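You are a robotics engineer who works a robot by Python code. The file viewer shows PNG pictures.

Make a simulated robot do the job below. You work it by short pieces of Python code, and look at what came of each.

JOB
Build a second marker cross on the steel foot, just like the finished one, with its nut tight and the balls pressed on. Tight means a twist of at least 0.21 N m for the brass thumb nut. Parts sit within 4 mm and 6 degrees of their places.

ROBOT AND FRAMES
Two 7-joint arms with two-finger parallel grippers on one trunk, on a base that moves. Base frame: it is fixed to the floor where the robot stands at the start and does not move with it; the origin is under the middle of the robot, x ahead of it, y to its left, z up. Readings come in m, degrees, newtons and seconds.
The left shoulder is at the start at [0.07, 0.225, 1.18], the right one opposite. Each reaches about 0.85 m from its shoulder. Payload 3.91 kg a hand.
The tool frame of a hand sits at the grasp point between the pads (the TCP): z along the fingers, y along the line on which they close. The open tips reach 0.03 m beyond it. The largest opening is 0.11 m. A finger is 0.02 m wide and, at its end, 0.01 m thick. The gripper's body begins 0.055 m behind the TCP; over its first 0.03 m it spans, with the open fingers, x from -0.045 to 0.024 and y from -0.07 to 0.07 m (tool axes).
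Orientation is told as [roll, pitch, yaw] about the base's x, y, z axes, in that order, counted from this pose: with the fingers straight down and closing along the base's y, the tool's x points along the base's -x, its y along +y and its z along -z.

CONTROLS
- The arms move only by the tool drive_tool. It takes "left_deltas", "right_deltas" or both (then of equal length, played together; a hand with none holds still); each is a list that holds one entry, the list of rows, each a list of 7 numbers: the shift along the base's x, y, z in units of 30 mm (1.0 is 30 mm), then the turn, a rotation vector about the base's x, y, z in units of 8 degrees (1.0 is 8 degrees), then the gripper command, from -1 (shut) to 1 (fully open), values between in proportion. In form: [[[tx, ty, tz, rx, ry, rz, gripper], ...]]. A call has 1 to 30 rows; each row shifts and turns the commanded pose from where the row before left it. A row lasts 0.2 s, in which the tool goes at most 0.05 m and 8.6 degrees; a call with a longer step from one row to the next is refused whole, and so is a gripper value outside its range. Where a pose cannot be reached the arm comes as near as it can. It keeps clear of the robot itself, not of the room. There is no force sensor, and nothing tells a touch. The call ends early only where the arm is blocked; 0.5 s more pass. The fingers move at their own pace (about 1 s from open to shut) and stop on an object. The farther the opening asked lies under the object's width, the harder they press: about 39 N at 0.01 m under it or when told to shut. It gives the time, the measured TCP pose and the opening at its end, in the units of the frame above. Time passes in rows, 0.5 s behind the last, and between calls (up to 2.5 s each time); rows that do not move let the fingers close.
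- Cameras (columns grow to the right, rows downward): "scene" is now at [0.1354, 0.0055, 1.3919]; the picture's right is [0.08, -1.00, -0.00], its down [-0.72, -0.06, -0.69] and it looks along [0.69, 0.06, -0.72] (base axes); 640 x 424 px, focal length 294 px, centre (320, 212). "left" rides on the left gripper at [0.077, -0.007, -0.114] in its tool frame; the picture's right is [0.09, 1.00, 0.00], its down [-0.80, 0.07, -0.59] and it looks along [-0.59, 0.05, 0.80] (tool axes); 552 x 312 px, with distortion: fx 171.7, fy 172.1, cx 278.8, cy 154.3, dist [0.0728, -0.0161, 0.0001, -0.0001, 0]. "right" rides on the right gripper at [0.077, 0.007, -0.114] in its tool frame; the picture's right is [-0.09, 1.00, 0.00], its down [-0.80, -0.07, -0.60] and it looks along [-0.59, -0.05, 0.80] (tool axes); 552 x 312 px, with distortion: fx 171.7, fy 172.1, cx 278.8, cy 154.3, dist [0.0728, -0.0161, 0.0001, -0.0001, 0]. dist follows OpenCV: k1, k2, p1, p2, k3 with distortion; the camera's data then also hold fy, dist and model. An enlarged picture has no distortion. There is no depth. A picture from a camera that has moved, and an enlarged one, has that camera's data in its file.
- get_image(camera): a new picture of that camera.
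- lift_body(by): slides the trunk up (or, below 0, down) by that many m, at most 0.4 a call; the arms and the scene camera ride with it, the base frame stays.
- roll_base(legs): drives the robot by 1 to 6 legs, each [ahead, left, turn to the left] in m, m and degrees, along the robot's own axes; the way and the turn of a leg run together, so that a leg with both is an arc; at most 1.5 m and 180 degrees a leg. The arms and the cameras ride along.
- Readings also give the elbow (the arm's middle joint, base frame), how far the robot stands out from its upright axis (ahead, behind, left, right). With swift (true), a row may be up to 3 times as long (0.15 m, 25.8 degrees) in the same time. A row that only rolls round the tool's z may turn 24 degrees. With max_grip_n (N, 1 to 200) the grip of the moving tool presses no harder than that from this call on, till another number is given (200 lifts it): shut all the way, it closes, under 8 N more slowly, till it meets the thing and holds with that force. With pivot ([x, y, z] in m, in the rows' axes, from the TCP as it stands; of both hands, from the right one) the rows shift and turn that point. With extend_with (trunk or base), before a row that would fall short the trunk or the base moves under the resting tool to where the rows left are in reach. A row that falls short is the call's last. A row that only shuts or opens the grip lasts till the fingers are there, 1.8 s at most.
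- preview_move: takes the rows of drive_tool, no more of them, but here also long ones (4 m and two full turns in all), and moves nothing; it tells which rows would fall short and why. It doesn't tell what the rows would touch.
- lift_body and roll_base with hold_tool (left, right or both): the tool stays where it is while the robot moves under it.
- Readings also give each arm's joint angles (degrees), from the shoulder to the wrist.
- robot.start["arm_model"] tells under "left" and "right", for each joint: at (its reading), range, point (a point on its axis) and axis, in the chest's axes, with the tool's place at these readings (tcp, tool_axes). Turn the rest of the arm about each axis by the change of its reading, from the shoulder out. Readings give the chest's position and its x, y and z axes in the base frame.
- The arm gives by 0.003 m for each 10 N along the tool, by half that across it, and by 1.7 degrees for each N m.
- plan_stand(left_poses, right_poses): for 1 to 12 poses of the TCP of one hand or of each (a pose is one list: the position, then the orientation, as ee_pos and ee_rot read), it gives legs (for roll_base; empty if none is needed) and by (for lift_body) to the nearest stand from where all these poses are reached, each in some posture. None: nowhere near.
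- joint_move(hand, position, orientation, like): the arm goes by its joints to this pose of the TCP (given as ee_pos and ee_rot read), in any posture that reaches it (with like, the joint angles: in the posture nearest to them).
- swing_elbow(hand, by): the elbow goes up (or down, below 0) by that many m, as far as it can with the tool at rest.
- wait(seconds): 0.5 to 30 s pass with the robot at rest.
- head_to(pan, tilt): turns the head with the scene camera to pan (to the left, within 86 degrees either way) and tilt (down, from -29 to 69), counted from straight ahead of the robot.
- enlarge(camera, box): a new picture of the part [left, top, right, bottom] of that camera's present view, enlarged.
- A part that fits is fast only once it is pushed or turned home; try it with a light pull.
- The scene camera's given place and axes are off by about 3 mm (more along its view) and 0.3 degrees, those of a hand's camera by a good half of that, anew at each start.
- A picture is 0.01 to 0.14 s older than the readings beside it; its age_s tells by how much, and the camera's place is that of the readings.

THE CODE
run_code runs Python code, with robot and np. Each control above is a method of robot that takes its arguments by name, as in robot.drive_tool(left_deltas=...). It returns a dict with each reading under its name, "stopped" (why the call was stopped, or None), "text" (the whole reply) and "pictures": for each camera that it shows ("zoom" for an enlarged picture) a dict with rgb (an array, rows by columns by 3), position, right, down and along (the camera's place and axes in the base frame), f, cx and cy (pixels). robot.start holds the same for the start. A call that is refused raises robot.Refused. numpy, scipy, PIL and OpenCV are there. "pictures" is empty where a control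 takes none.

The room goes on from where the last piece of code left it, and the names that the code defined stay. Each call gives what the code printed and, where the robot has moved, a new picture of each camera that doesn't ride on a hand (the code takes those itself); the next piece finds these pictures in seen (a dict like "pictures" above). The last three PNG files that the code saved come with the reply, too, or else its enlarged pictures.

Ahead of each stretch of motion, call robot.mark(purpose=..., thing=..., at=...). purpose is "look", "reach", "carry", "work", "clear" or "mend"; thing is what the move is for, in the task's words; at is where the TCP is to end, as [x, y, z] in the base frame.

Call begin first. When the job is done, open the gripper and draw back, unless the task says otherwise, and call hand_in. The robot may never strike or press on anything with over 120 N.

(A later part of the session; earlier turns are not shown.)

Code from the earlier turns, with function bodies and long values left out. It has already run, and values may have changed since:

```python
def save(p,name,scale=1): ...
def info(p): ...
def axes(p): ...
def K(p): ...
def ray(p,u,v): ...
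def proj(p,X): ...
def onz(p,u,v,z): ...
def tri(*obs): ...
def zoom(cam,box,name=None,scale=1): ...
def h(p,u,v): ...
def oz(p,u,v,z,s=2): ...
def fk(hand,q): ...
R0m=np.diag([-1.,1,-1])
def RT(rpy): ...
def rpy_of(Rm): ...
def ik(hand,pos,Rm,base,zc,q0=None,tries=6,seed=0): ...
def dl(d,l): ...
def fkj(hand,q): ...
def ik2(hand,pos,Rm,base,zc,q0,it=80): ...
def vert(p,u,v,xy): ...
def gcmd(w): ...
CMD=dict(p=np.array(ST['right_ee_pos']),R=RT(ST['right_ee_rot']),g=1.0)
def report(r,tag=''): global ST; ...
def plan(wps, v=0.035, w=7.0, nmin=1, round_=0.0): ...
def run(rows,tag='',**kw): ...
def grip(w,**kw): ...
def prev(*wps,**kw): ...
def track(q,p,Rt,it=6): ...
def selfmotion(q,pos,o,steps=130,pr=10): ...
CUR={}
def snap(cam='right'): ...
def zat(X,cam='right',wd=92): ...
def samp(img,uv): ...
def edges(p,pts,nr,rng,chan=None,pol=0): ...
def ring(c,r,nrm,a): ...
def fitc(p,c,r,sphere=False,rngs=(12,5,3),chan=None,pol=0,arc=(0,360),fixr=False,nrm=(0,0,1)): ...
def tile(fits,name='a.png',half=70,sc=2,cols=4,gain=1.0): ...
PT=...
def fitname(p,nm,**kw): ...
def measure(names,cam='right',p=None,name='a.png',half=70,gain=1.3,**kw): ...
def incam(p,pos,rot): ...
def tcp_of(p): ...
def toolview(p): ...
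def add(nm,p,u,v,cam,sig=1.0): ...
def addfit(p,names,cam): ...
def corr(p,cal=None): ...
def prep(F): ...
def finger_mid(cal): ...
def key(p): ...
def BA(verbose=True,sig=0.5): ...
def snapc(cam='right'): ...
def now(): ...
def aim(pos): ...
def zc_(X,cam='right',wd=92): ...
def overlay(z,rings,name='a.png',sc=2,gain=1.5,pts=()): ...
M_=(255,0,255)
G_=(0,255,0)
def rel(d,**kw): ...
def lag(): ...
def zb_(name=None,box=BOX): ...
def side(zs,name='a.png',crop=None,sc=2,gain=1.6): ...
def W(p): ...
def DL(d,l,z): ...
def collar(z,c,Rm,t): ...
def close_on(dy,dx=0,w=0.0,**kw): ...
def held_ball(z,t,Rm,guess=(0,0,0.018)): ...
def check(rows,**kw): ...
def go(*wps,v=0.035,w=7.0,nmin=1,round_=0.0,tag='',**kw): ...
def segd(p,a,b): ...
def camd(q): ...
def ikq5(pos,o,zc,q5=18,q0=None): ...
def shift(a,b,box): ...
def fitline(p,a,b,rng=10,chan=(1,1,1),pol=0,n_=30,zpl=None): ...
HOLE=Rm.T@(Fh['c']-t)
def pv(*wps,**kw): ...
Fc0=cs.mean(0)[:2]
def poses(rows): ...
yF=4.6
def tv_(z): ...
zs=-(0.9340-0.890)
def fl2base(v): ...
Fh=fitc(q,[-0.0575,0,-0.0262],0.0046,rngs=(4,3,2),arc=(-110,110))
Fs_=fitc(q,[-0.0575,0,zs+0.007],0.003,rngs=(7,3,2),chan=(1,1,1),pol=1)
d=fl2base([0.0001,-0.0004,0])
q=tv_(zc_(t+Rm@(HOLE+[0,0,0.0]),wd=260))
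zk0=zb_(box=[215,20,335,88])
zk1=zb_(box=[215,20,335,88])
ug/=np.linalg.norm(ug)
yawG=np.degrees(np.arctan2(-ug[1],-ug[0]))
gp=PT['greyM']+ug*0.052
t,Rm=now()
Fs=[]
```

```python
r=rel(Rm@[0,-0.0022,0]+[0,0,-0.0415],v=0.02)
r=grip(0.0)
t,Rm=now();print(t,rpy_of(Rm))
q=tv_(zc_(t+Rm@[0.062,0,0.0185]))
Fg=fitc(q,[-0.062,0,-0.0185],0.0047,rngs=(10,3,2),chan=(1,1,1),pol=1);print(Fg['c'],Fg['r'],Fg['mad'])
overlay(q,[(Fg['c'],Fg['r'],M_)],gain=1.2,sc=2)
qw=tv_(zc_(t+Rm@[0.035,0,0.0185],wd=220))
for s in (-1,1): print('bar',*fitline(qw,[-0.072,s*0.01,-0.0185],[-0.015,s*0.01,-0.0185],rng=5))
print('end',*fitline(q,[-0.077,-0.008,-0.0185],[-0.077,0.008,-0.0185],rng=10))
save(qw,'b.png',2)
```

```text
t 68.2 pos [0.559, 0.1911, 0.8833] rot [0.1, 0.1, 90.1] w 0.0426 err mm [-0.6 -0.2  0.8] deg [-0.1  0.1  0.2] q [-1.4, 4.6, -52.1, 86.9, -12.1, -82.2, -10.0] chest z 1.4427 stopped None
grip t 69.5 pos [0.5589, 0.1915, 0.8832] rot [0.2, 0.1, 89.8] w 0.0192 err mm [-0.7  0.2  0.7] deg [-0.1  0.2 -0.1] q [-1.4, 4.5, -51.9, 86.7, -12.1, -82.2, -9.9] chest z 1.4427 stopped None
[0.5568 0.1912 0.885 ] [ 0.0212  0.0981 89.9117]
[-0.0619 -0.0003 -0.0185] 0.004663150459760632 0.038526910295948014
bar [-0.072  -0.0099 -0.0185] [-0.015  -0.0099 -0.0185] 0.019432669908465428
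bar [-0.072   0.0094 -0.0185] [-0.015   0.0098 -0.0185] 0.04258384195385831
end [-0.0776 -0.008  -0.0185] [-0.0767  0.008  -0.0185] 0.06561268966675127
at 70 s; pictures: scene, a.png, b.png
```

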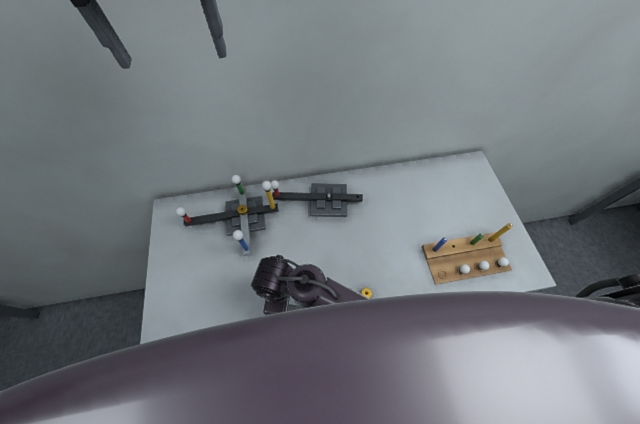

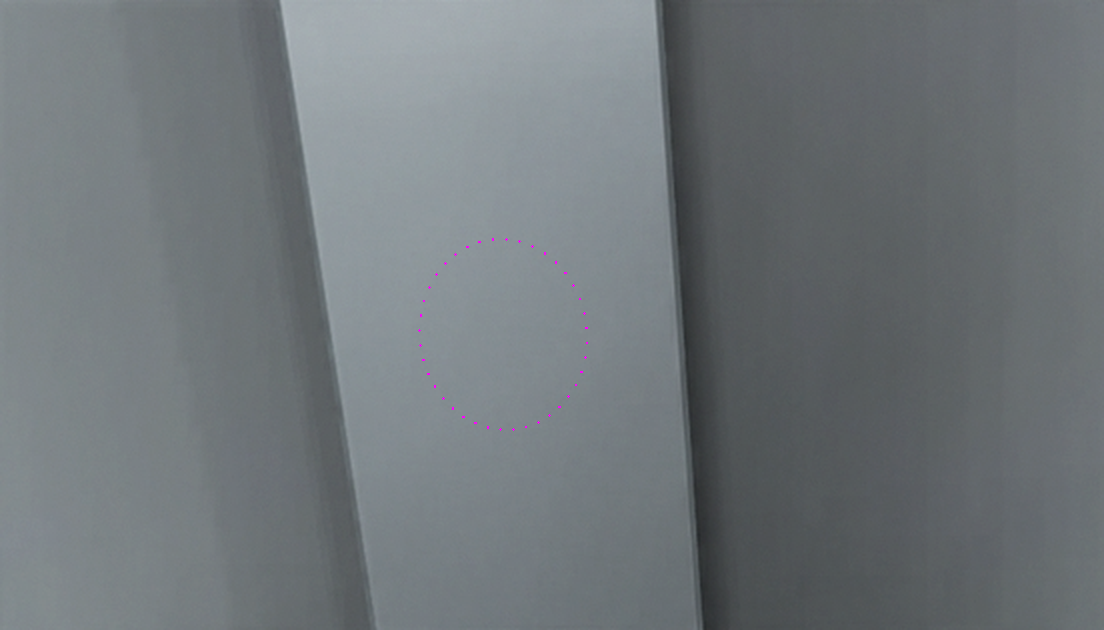

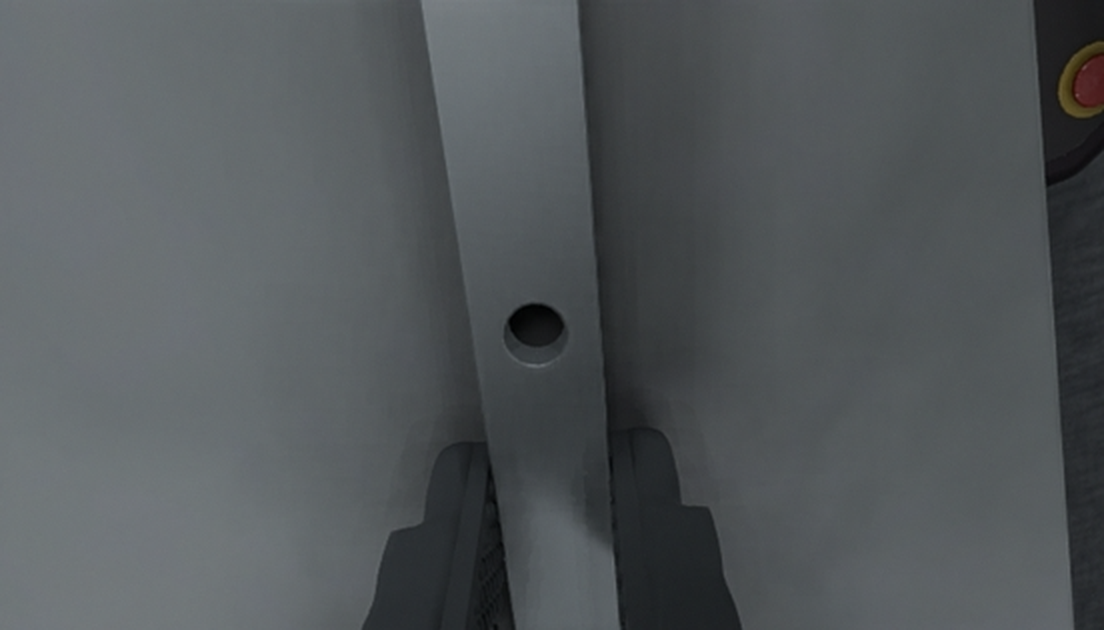

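```python
save(snap(),'a.png',2)
snap('scene');save(zoom('scene',[215,240,395,330]),'b.png',2)
save(snap('left'),'c.png',2)
```

```text
at 70 s; pictures: a.png, b.png, c.png
```

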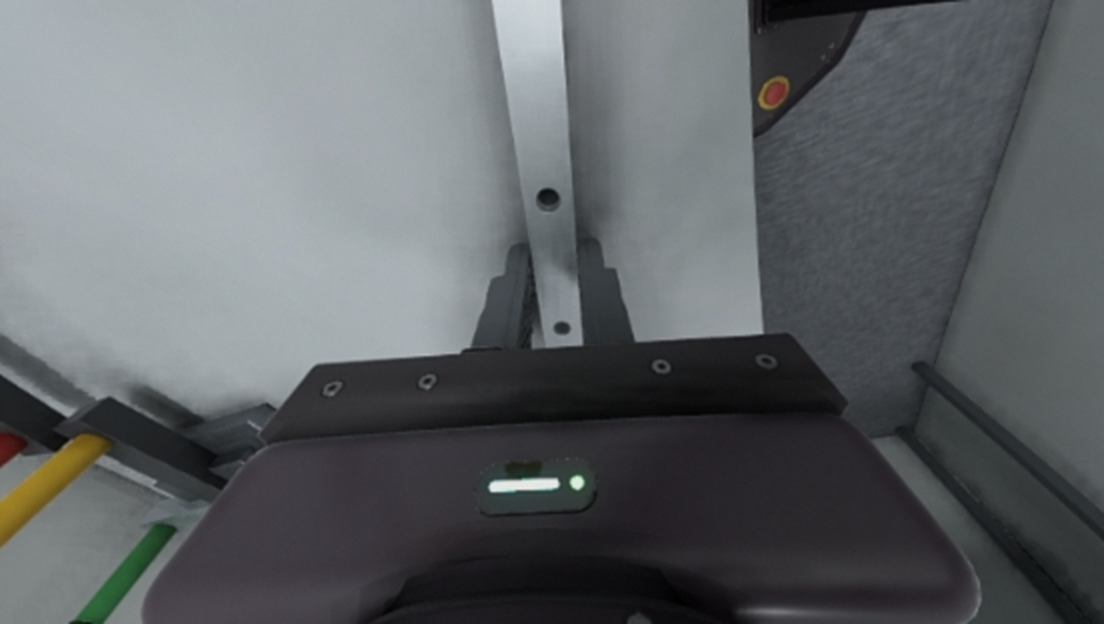

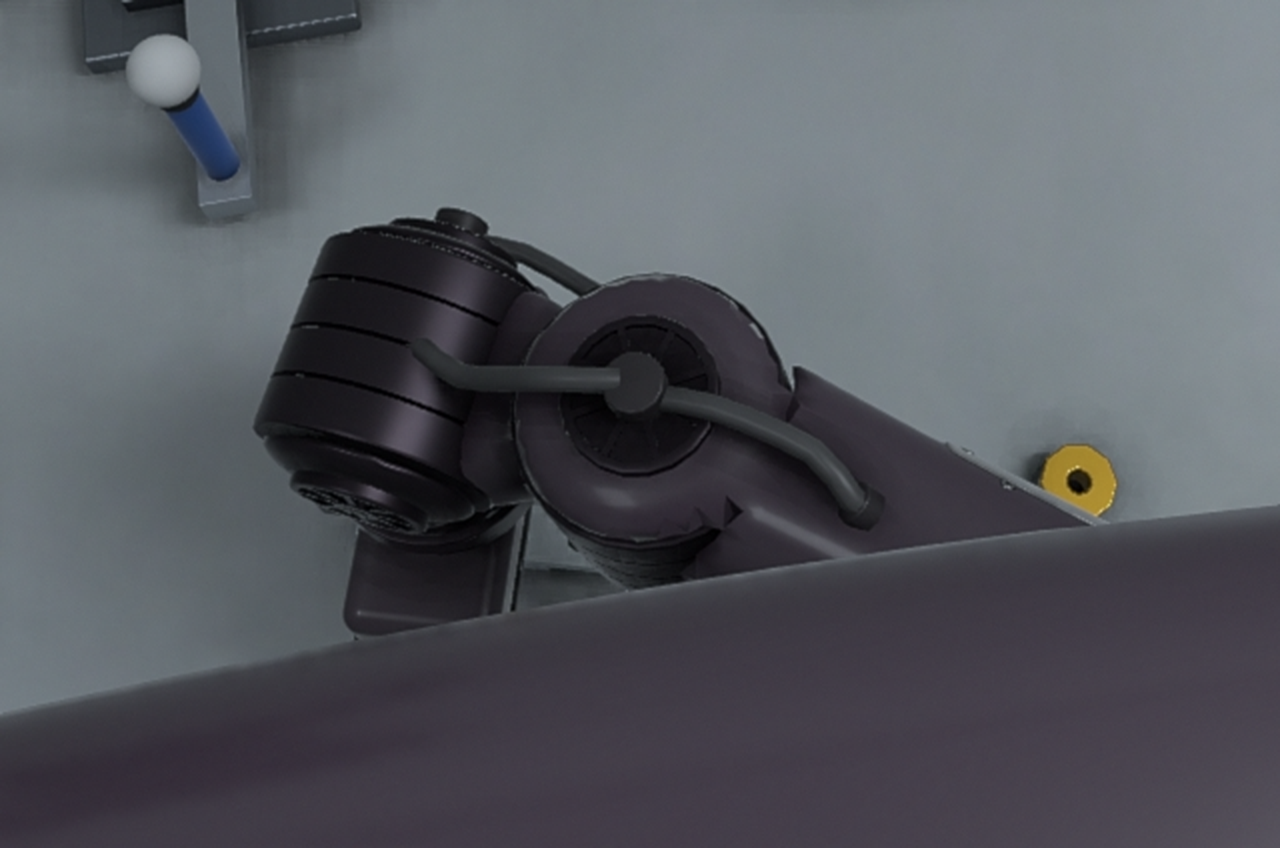

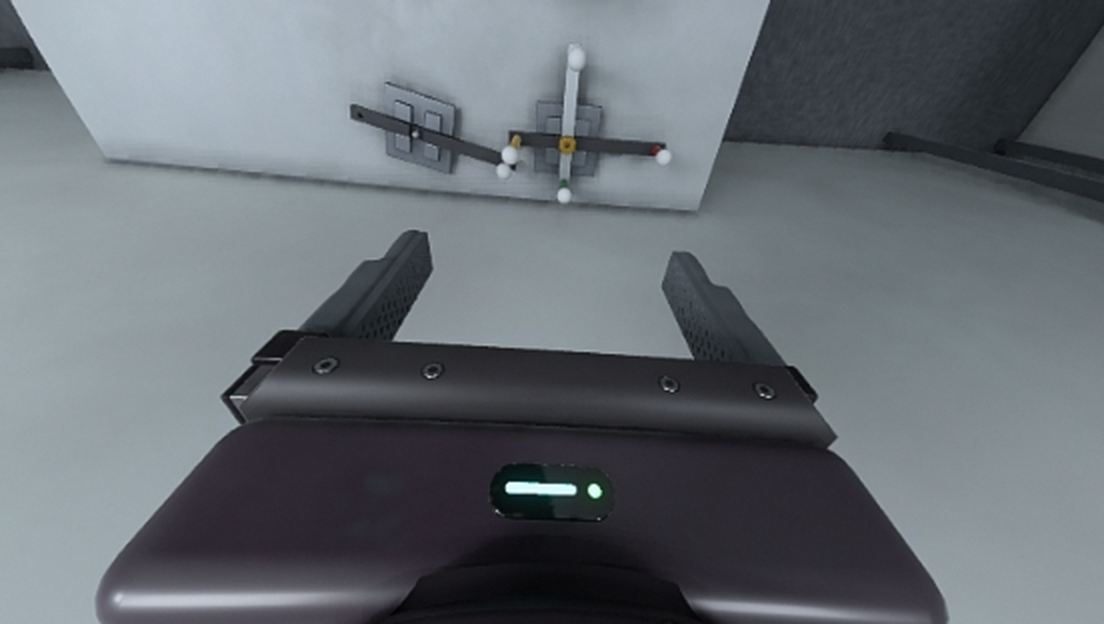

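```python
t,Rm=now();q0=tv_(dict(CUR['right'],cam='right'))
out=[]
for uv,rr in (((547/2,199/2),0.0048),((562/2,328/2),0.0045)):
    g=onz(q0,*uv,-0.0185);q=tv_(zc_(t+Rm@R0m@g));F=fitc(q,g,rr,rngs=(8,3,2));out.append(F);print(F['c'],F['r'],F['mad'])
print('spacing',np.linalg.norm(out[0]['c']-out[1]['c']))
tile(out,half=110,gain=1.5)
qw=tv_(zc_(t+Rm@[0.05,0,0.0185],wd=240))
for s in (-1,1): print('bar',*fitline(qw,[-0.095,s*0.01,-0.0185],[-0.015,s*0.01,-0.0185],rng=5))
```

```text
[-0.0321 -0.0003 -0.0185] 0.0047444587563208645 0.048743336988040564
[ 0.0327 -0.     -0.0185] 0.004528073694544942 0.04765327967876942
spacing 0.06479980027615712
bar [-0.095  -0.0099 -0.0185] [-0.015  -0.0098 -0.0185] 0.017119684946499403
bar [-0.095   0.0093 -0.0185] [-0.015   0.0098 -0.0185] 0.04470910522462812
at 70 s; pictures: a.png
```

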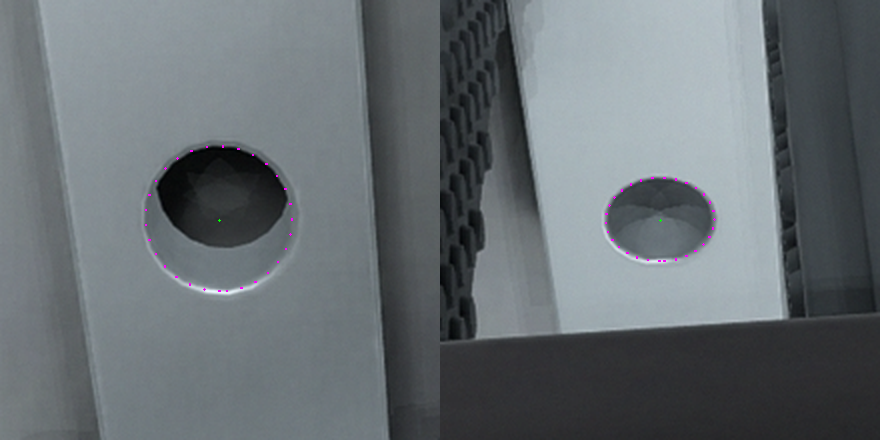

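```python
t,Rm=now();tgt=t+Rm@[0.0321+0.051,-0.0003,0]
robot.mark(purpose='mend',thing='grey bar',at=tgt.tolist())
r=grip(0.034)
r=rel(Rm@[0.0831,-0.0003,0]*[1,1,0],v=0.03)
t,Rm=now();q=tv_(zc_(t+Rm@[0.064,0,0.0185]))
Fg=fitc(q,[-0.064,0,-0.0185],0.0046,rngs=(14,4,2));print(Fg['c'],Fg['r'],Fg['mad'])
overlay(q,[(Fg['c'],Fg['r'],M_)],gain=1.2,sc=2);save(CUR['right'],'b.png',2)
```

```text
grip t 70.3 pos [0.5574, 0.1904, 0.8837] rot [0.2, 0.2, 89.8] w 0.0342 err mm [-2.2 -0.9  1.2] deg [-0.2  0.2 -0.1] q [-1.5, 4.5, -51.9, 86.7, -12.1, -82.2, -9.9] chest z 1.4427 stopped None
 t 71.7 pos [0.5587, 0.1073, 0.8836] rot [0.3, 0.1, 89.8] w 0.0342 err mm [-1.  -0.9  1.1] deg [-0.1  0.3 -0.1] q [-11.4, 14.7, -43.8, 99.3, -15.8, -80.7, -12.7] chest z 1.4441 stopped None
[-0.064   0.0003 -0.0185] 0.004402388702498272 0.03969265437841507
at 72 s; pictures: scene, a.png, b.png
```

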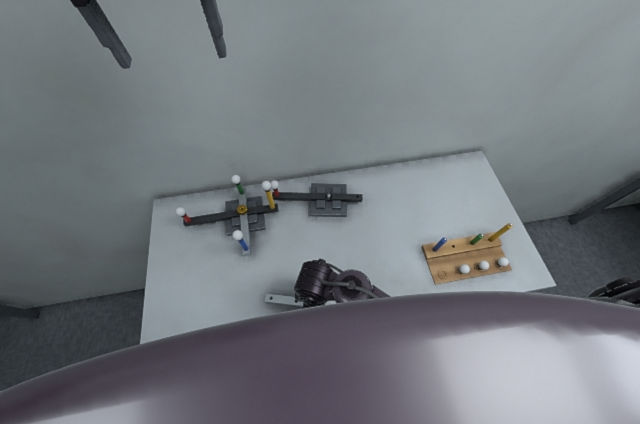

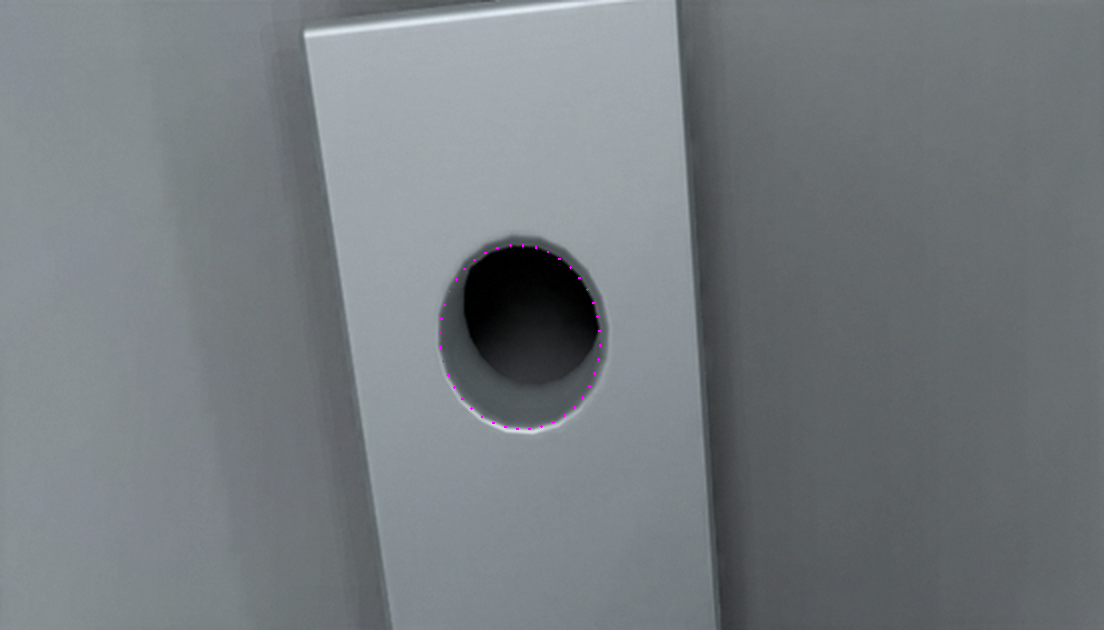

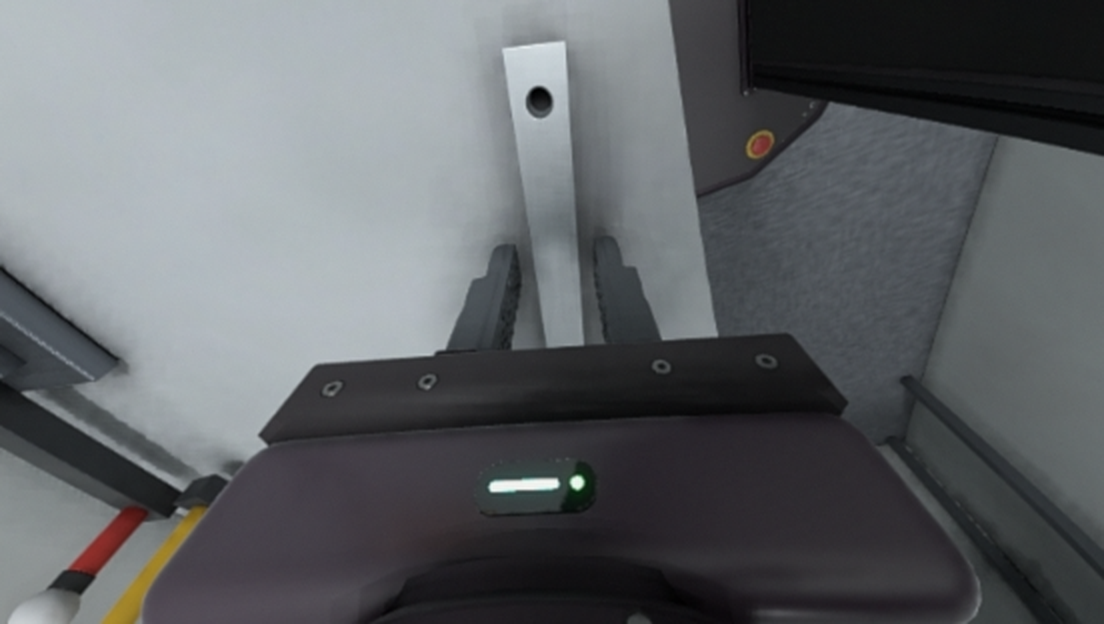

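```python
r=grip(0.0)
t,Rm=now();print(t,rpy_of(Rm));q=tv_(zc_(t+Rm@[0.066,0,0.0185],wd=110))
Fg=fitc(q,[-0.064,0,-0.0185],0.0047,rngs=(5,2,1.5),chan=(1,1,1),pol=1);print(Fg['c'],Fg['r'],Fg['mad'])
print('end',*fitline(q,[-0.079,-0.008,-0.0185],[-0.079,0.008,-0.0185],rng=10,pol=0))
qw=tv_(zc_(t+Rm@[0.045,0,0.0185],wd=220))
for s in (-1,1): print('bar',*fitline(qw,[-0.075,s*0.01,-0.0185],[-0.015,s*0.01,-0.0185],rng=5))
overlay(q,[(Fg['c'],Fg['r'],M_)],gain=1.2,sc=3,pts=[[-0.079,-0.01,-0.0185],[-0.079,0.01,-0.0185]]);save(CUR['right'],'b.png',2)
zg0=zb_(box=[215,10,335,78])
```

```text
grip t 72.4 pos [0.5591, 0.1073, 0.8839] rot [-0.2, 0.0, 89.8] w 0.0195 err mm [-0.6 -0.9  1.4] deg [-0.  -0.2 -0.1] q [-11.0, 15.2, -44.5, 99.5, -15.4, -80.4, -12.3] chest z 1.4441 stopped None
[0.5583 0.1071 0.8851] [-0.2922 -0.0499 89.8072]
[-0.0642 -0.0005 -0.0185] 0.004588623578197927 0.028487434666153888
end [-0.0785 -0.008  -0.0185] [-0.0786  0.008  -0.0185] 0.007657573727430589
bar [-0.075  -0.0102 -0.0185] [-0.015  -0.0098 -0.0185] 0.02649612218117365
bar [-0.075   0.0089 -0.0185] [-0.015   0.0096 -0.0185] 0.0319523732076864
at 72 s; pictures: scene, a.png, b.png
```

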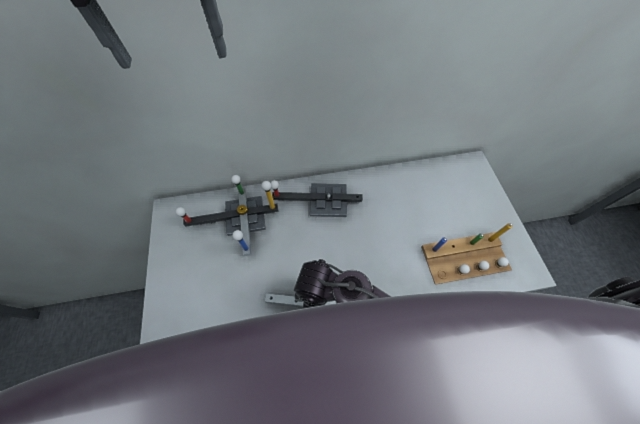

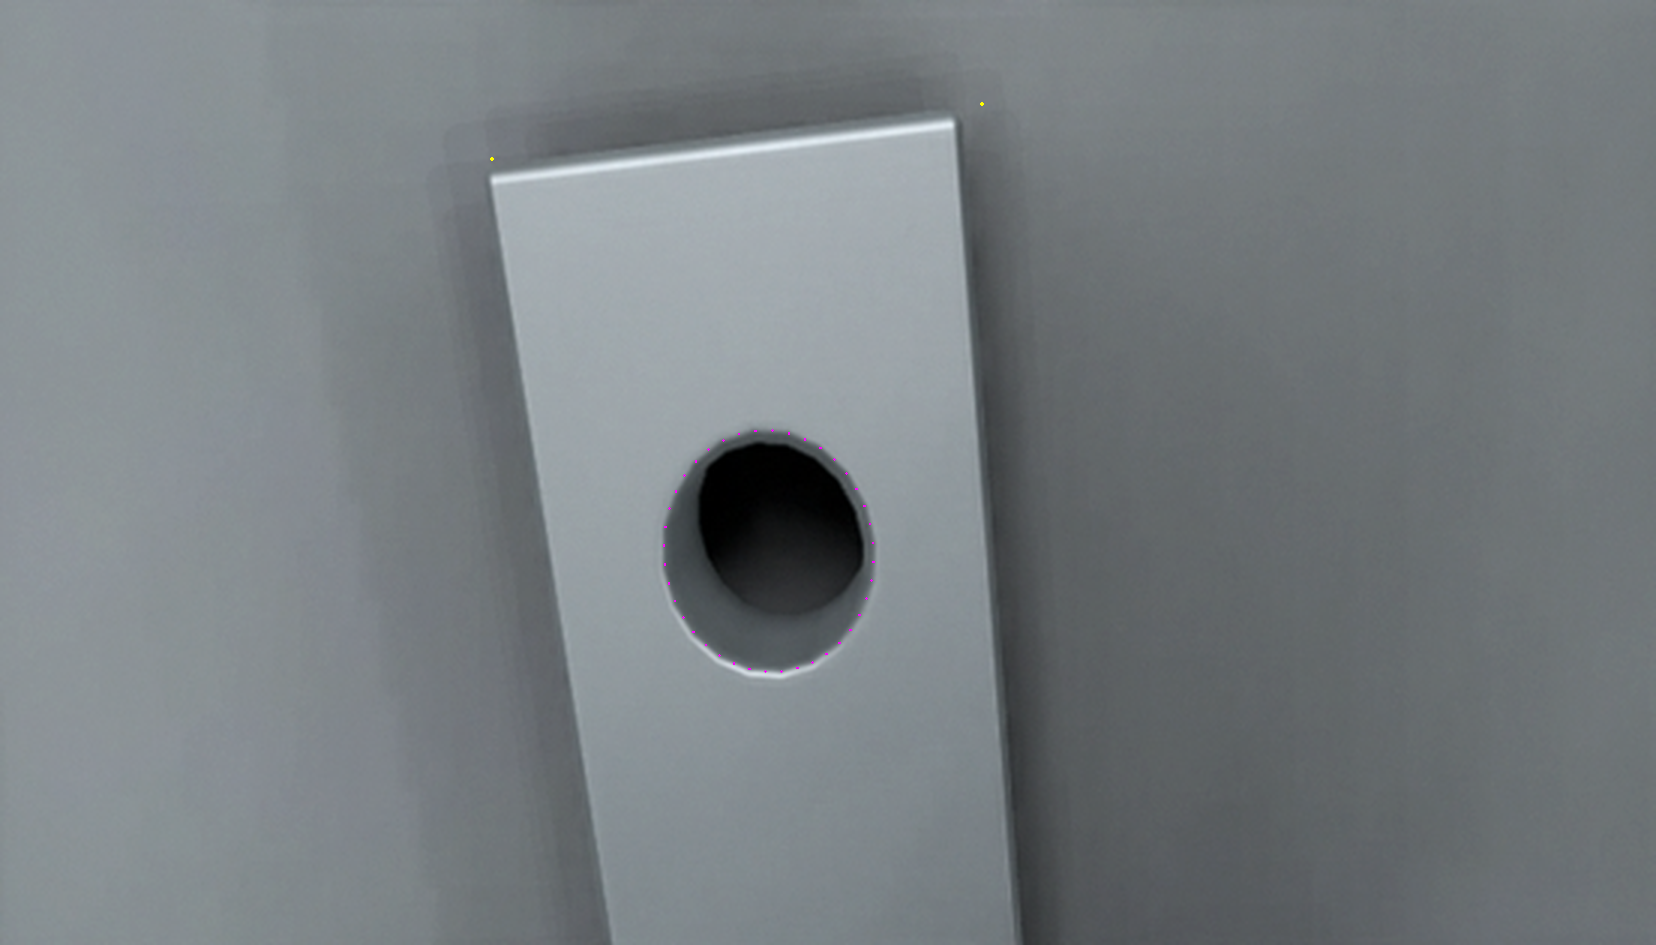

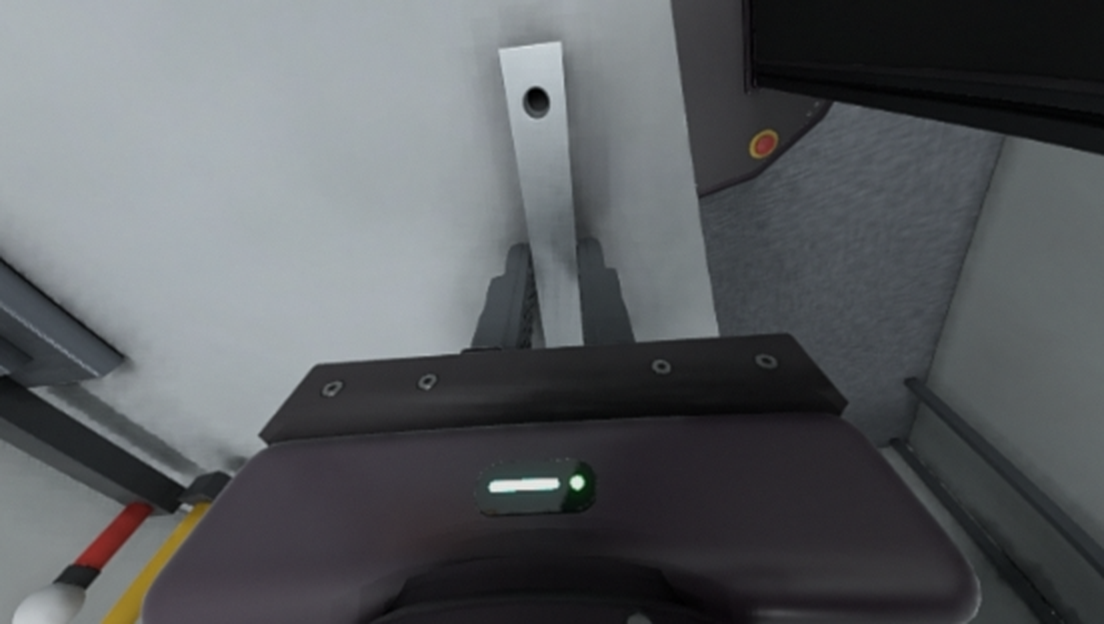

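```python
uG=np.array([np.cos(np.radians(yF)),np.sin(np.radians(yF)),0])
fin=np.r_[Fc0,0]-uG*0.0509;print(fin)
robot.mark(purpose='carry',thing='grey bar',at=[fin[0],fin[1],0.900])
r=go((CMD['p']+[0,0,0.03],),(W([0.72,0.10,0.936]),[0,0,25]),(W([fin[0],fin[1],0.934]),[0,0,yF-0.3]),v=0.03,w=8,round_=0.6)
t,Rm=now();print(t,rpy_of(Rm))
zg1=zb_(box=[215,10,335,78]);print('bar shift in hand px',shift(zg0,zg1,(225,150,275,215)))
save(CUR['right'],'b.png',2)
qw=tv_(zc_(t+Rm@[-0.02,0,0.055],wd=200));overlay(qw,[],gain=1.8)
snap('scene');save(zc_(np.r_[Fc0,0.89],'scene'),'c.png',2)
```

```text
[0.8168 0.1012 0.    ]
 t 75.7 pos [0.8141, 0.098, 0.9328] rot [-0.1, 0.0, 4.1] w 0.0194 err mm [-2.7 -0.7 -0.2] deg [-0.1  -0.01 -0.2 ] q [12.6, -4.2, -17.1, 75.1, 11.9, -88.1, 17.4] chest z 1.4428 stopped None
[0.8134 0.1017 0.9334] [-0.1563  0.0492  4.21  ]
bar shift in hand px [-221.64  -62.18]
at 76 s; pictures: scene, b.png, a.png, c.png
```

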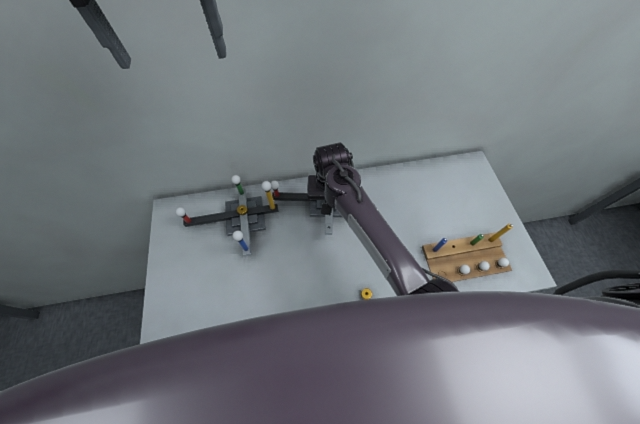

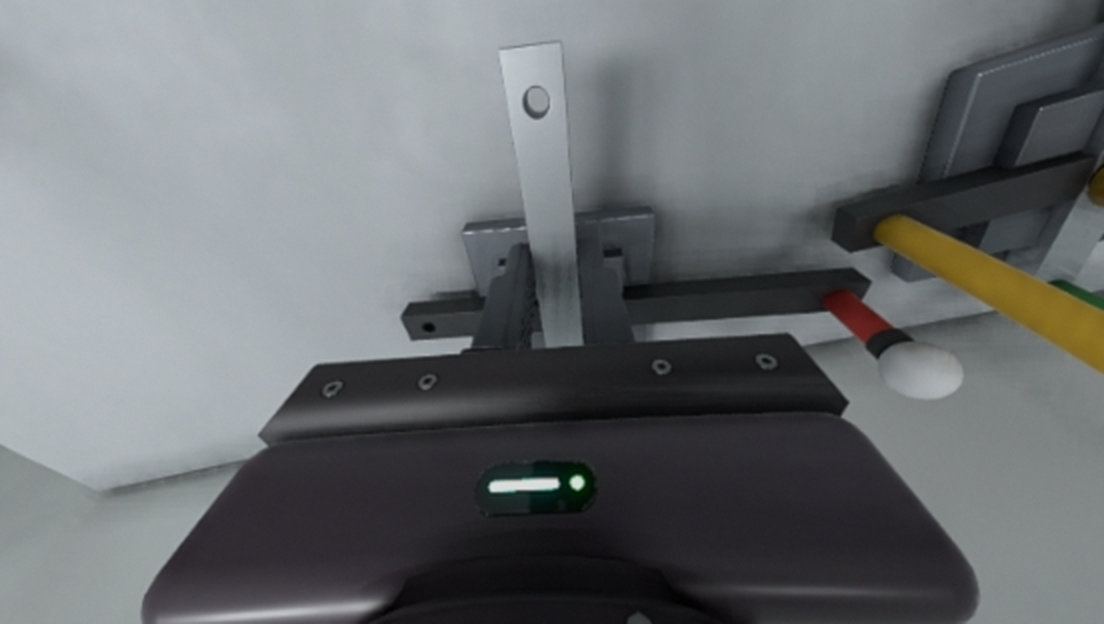

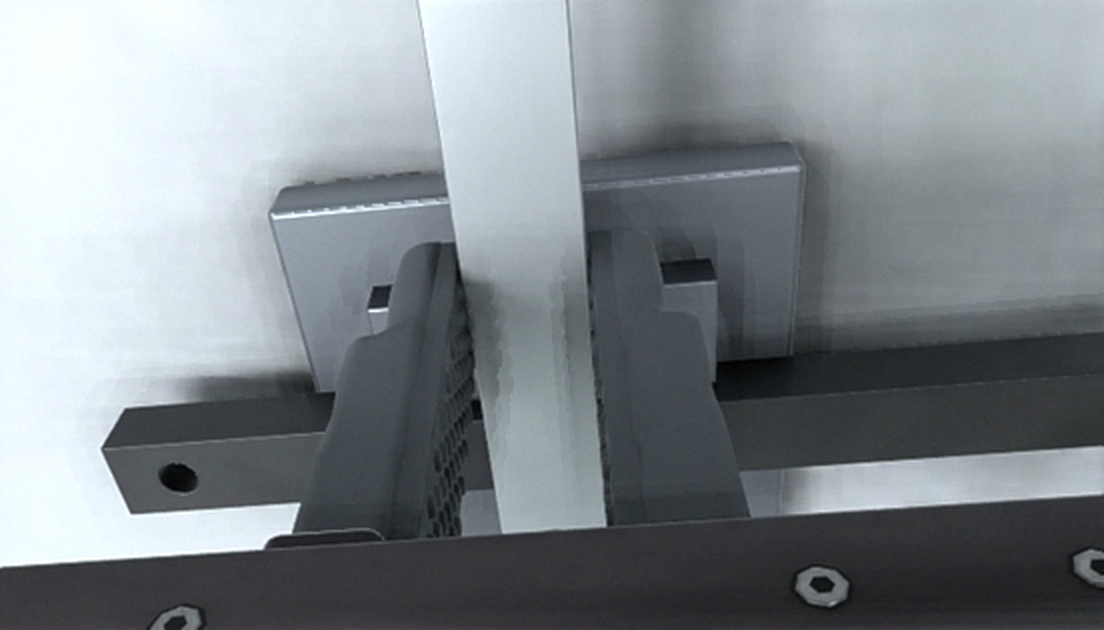

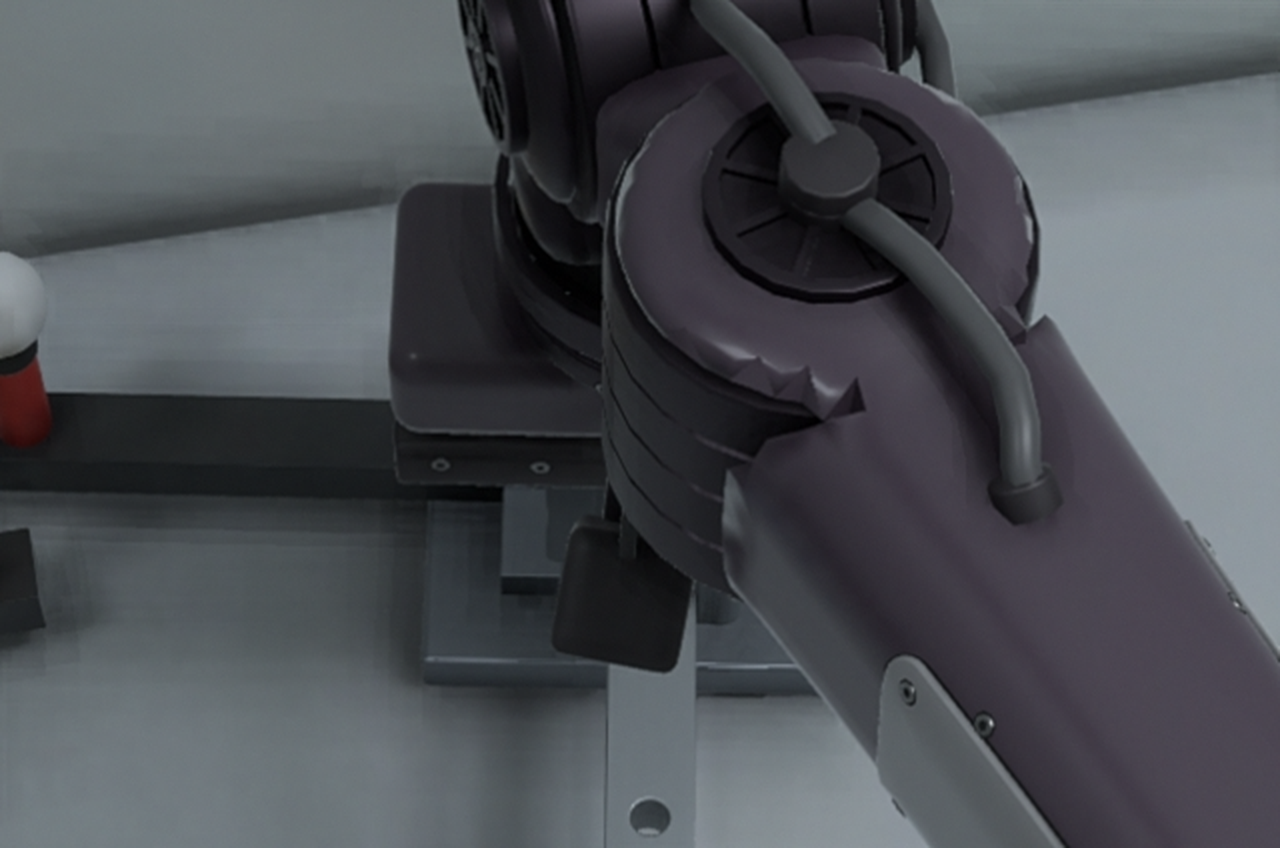

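```python
def tz(Xf,wd=92):
    t,Rm=tcp_of(CUR['right']);return tv_(zc_(t+Rm@R0m@np.array(Xf,float),wd=wd))
def locate_black(zt,x0=0.052,y0=0.0,name='a.png'):
    snap();res={}
    qa=tz([x0,y0-0.08,zt]);Fh=fitc(qa,[x0,y0-0.085,zt],0.0045,chan=(1,1,1),pol=1,rngs=(14,4,2));print('hole',Fh['c'],Fh['r'],Fh['mad'])
    x0,y0=Fh['c'][0],Fh['c'][1]+0.085
    e=[fitline(qa,[x0+s*0.01,y0-0.096,zt],[x0+s*0.01,y0-0.066,zt],rng=5) for s in (-1,1)];[print('edge short',*a) for a in e]
    en=fitline(qa,[x0-0.008,y0-0.1,zt],[x0+0.008,y0-0.1,zt],rng=4);print('end',*en)
    qb=tz([x0,y0+0.1,zt]);e2=[fitline(qb,[x0+s*0.01,y0+0.065,zt],[x0+s*0.01,y0+0.13,zt],rng=7) for s in (-1,1)];[print('edge long',*a) for a in e2]
    qc=tz([x0,y0+0.16,zt]);en2=fitline(qc,[x0-0.009,y0+0.17,zt],[x0-0.001,y0+0.17,zt],rng=10);print('end2',*en2)
    qd=tz([x0-0.035,y0,zt-0.017],wd=130);e3=[fitline(qd,[x0-0.05,y0+s*0.055,zt-0.017],[x0-0.02,y0+s*0.055,zt-0.017],rng=7) for s in (-1,1)];[print('foot side',*a) for a in e3]
    overlay(qa,[(Fh['c'],Fh['r'],M_)],pts=[p_ for a in e+[en] for p_ in a[:2]],gain=2,name='a.png')
    overlay(qc,[],pts=[p_ for a in e2+[en2] for p_ in a[:2]],gain=2,name='b.png')
    overlay(qd,[],pts=[p_ for a in e3 for p_ in a[:2]],gain=1.5,name='c.png')
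    return Fh,e,e2,en,en2,e3
LB=locate_black(-0.0515,0.053,0.001)
```

```text
hole [ 0.0519 -0.0842 -0.0515] 0.004301486513732814 0.06447681018776708
edge short [ 0.0421 -0.0952 -0.0515] [ 0.0421 -0.0652 -0.0515] 0.02363452964099466
edge short [ 0.0616 -0.0952 -0.0515] [ 0.0616 -0.0652 -0.0515] 0.026297960571856793
end [ 0.0439 -0.0988 -0.0515] [ 0.0599 -0.0986 -0.0515] 0.01956025208969625
edge long [ 0.0419  0.0658 -0.0515] [ 0.0418  0.1308 -0.0515] 0.016349201235159094
edge long [ 0.0615  0.0658 -0.0515] [ 0.0614  0.1308 -0.0515] 0.03061130102176715
end2 [ 0.0429  0.1694 -0.0515] [ 0.0509  0.1694 -0.0515] 0.009051676464064906
foot side [ 0.0019 -0.0539 -0.0685] [ 0.0319 -0.0538 -0.0685] 0.020502856461736385
foot side [ 0.0019  0.0549 -0.0685] [ 0.0319  0.0551 -0.0685] 0.03033228344200095
at 76 s; pictures: a.png, b.png, c.png
```

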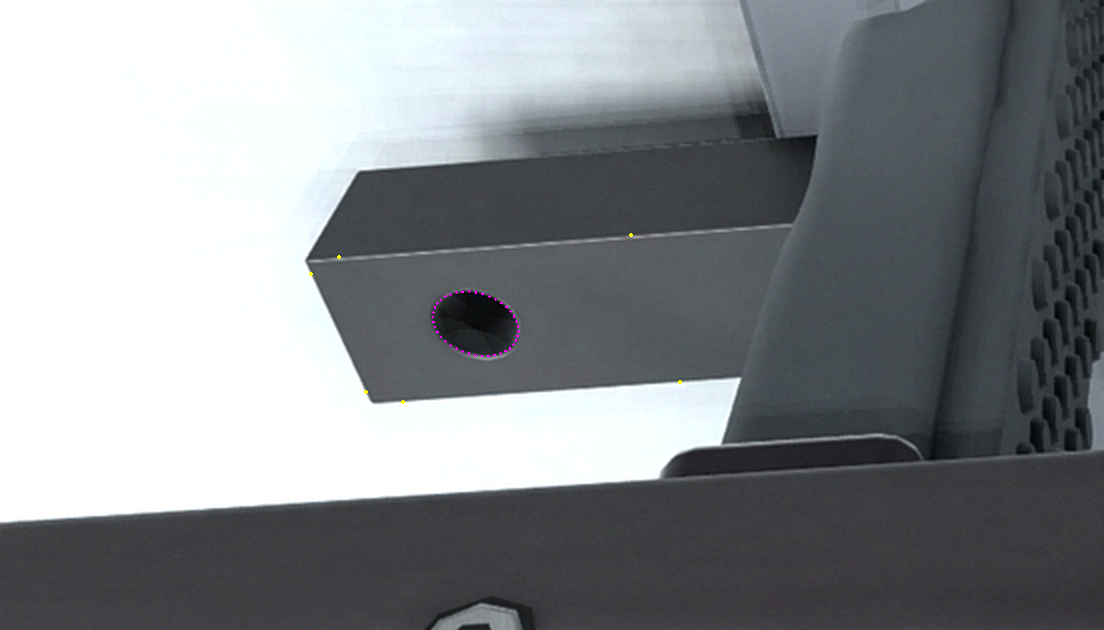

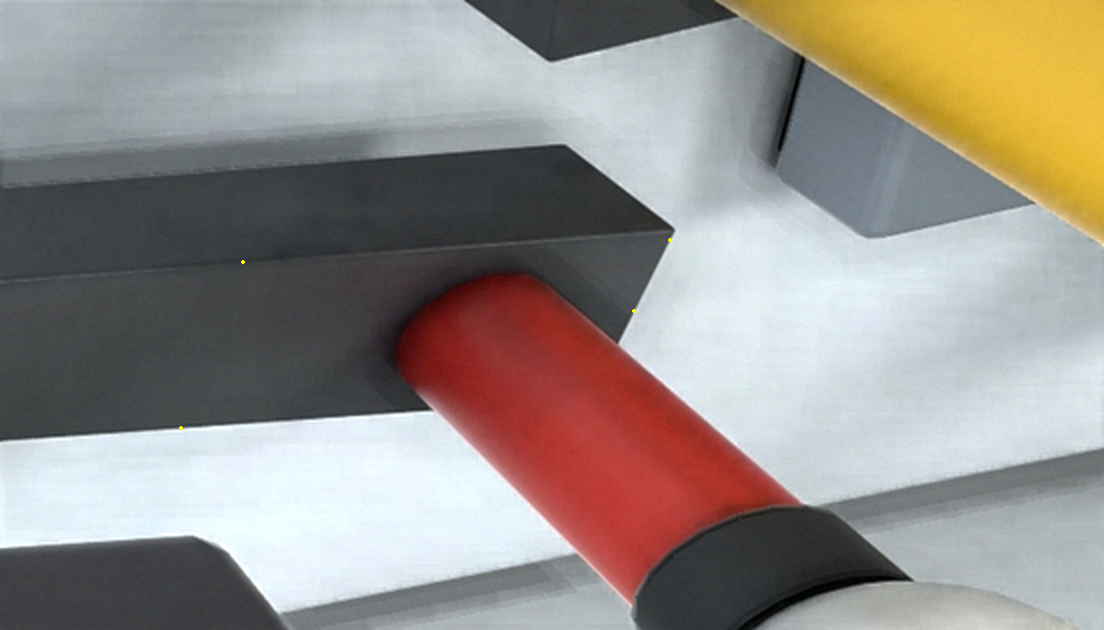

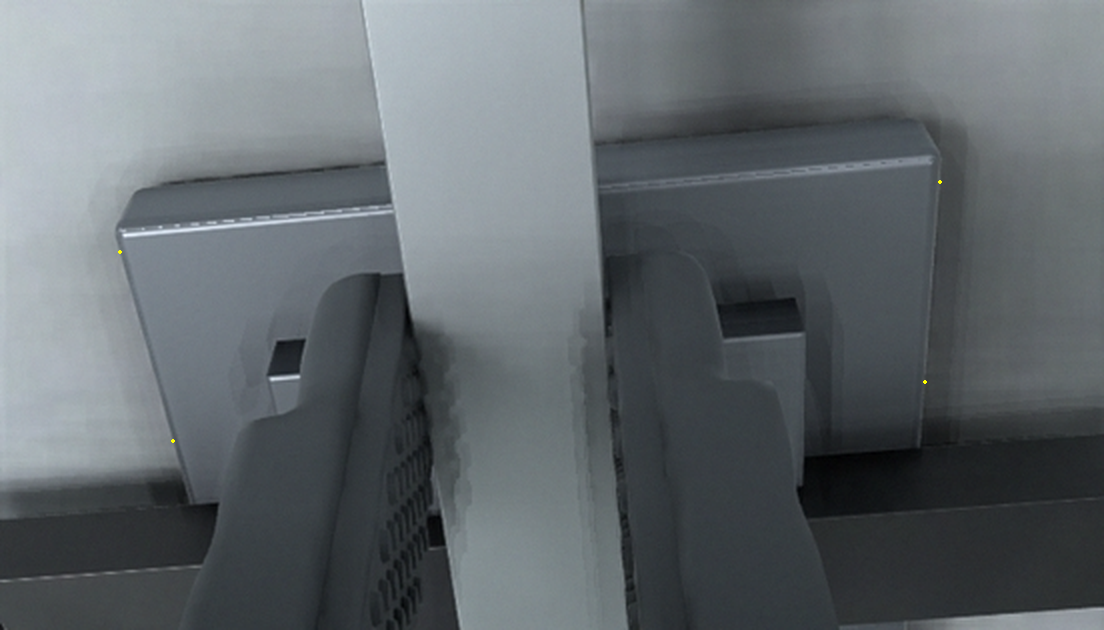

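```python
r=rel(fl2base([0.0014,0.0001,0])+[0,0,-0.007],v=0.005)
LB=locate_black(-0.0454,0.051,0.0)
```

```text
t 76.5 pos [0.8158, 0.0998, 0.9275] rot [-0.1, 0.0, 4.2] w 0.0194 err mm [-2.3  0.9  1.5] deg [-0.1  -0.01 -0.1 ] q [12.9, -4.4, -16.6, 73.5, 11.6, -86.9, 17.2] chest z 1.4428 stopped None
hole [ 0.0513 -0.0838 -0.0454] 0.0043252987320283294 0.06637030057273652
edge short [ 0.0415 -0.0948 -0.0454] [ 0.0415 -0.0648 -0.0454] 0.0233905076216131
edge short [ 0.0611 -0.0948 -0.0454] [ 0.0611 -0.0648 -0.0454] 0.017399544529445088
end [ 0.0433 -0.0983 -0.0454] [ 0.0593 -0.0983 -0.0454] 0.018308126169305383
edge long [ 0.0414  0.0662 -0.0454] [ 0.0415  0.1312 -0.0454] 0.030574816200078292
edge long [ 0.0612  0.0662 -0.0454] [ 0.0612  0.1312 -0.0454] 0.028075210855445065
end2 [ 0.0423  0.1712 -0.0454] [ 0.0503  0.1712 -0.0454] 0.0157294980988736
foot side [ 0.0013 -0.0533 -0.0624] [ 0.0313 -0.0531 -0.0624] 0.01908887726184272
foot side [ 0.0013  0.0561 -0.0624] [ 0.0313  0.0562 -0.0624] 0.028952579733540602
at 77 s; pictures: scene, a.png, b.png, c.png
```

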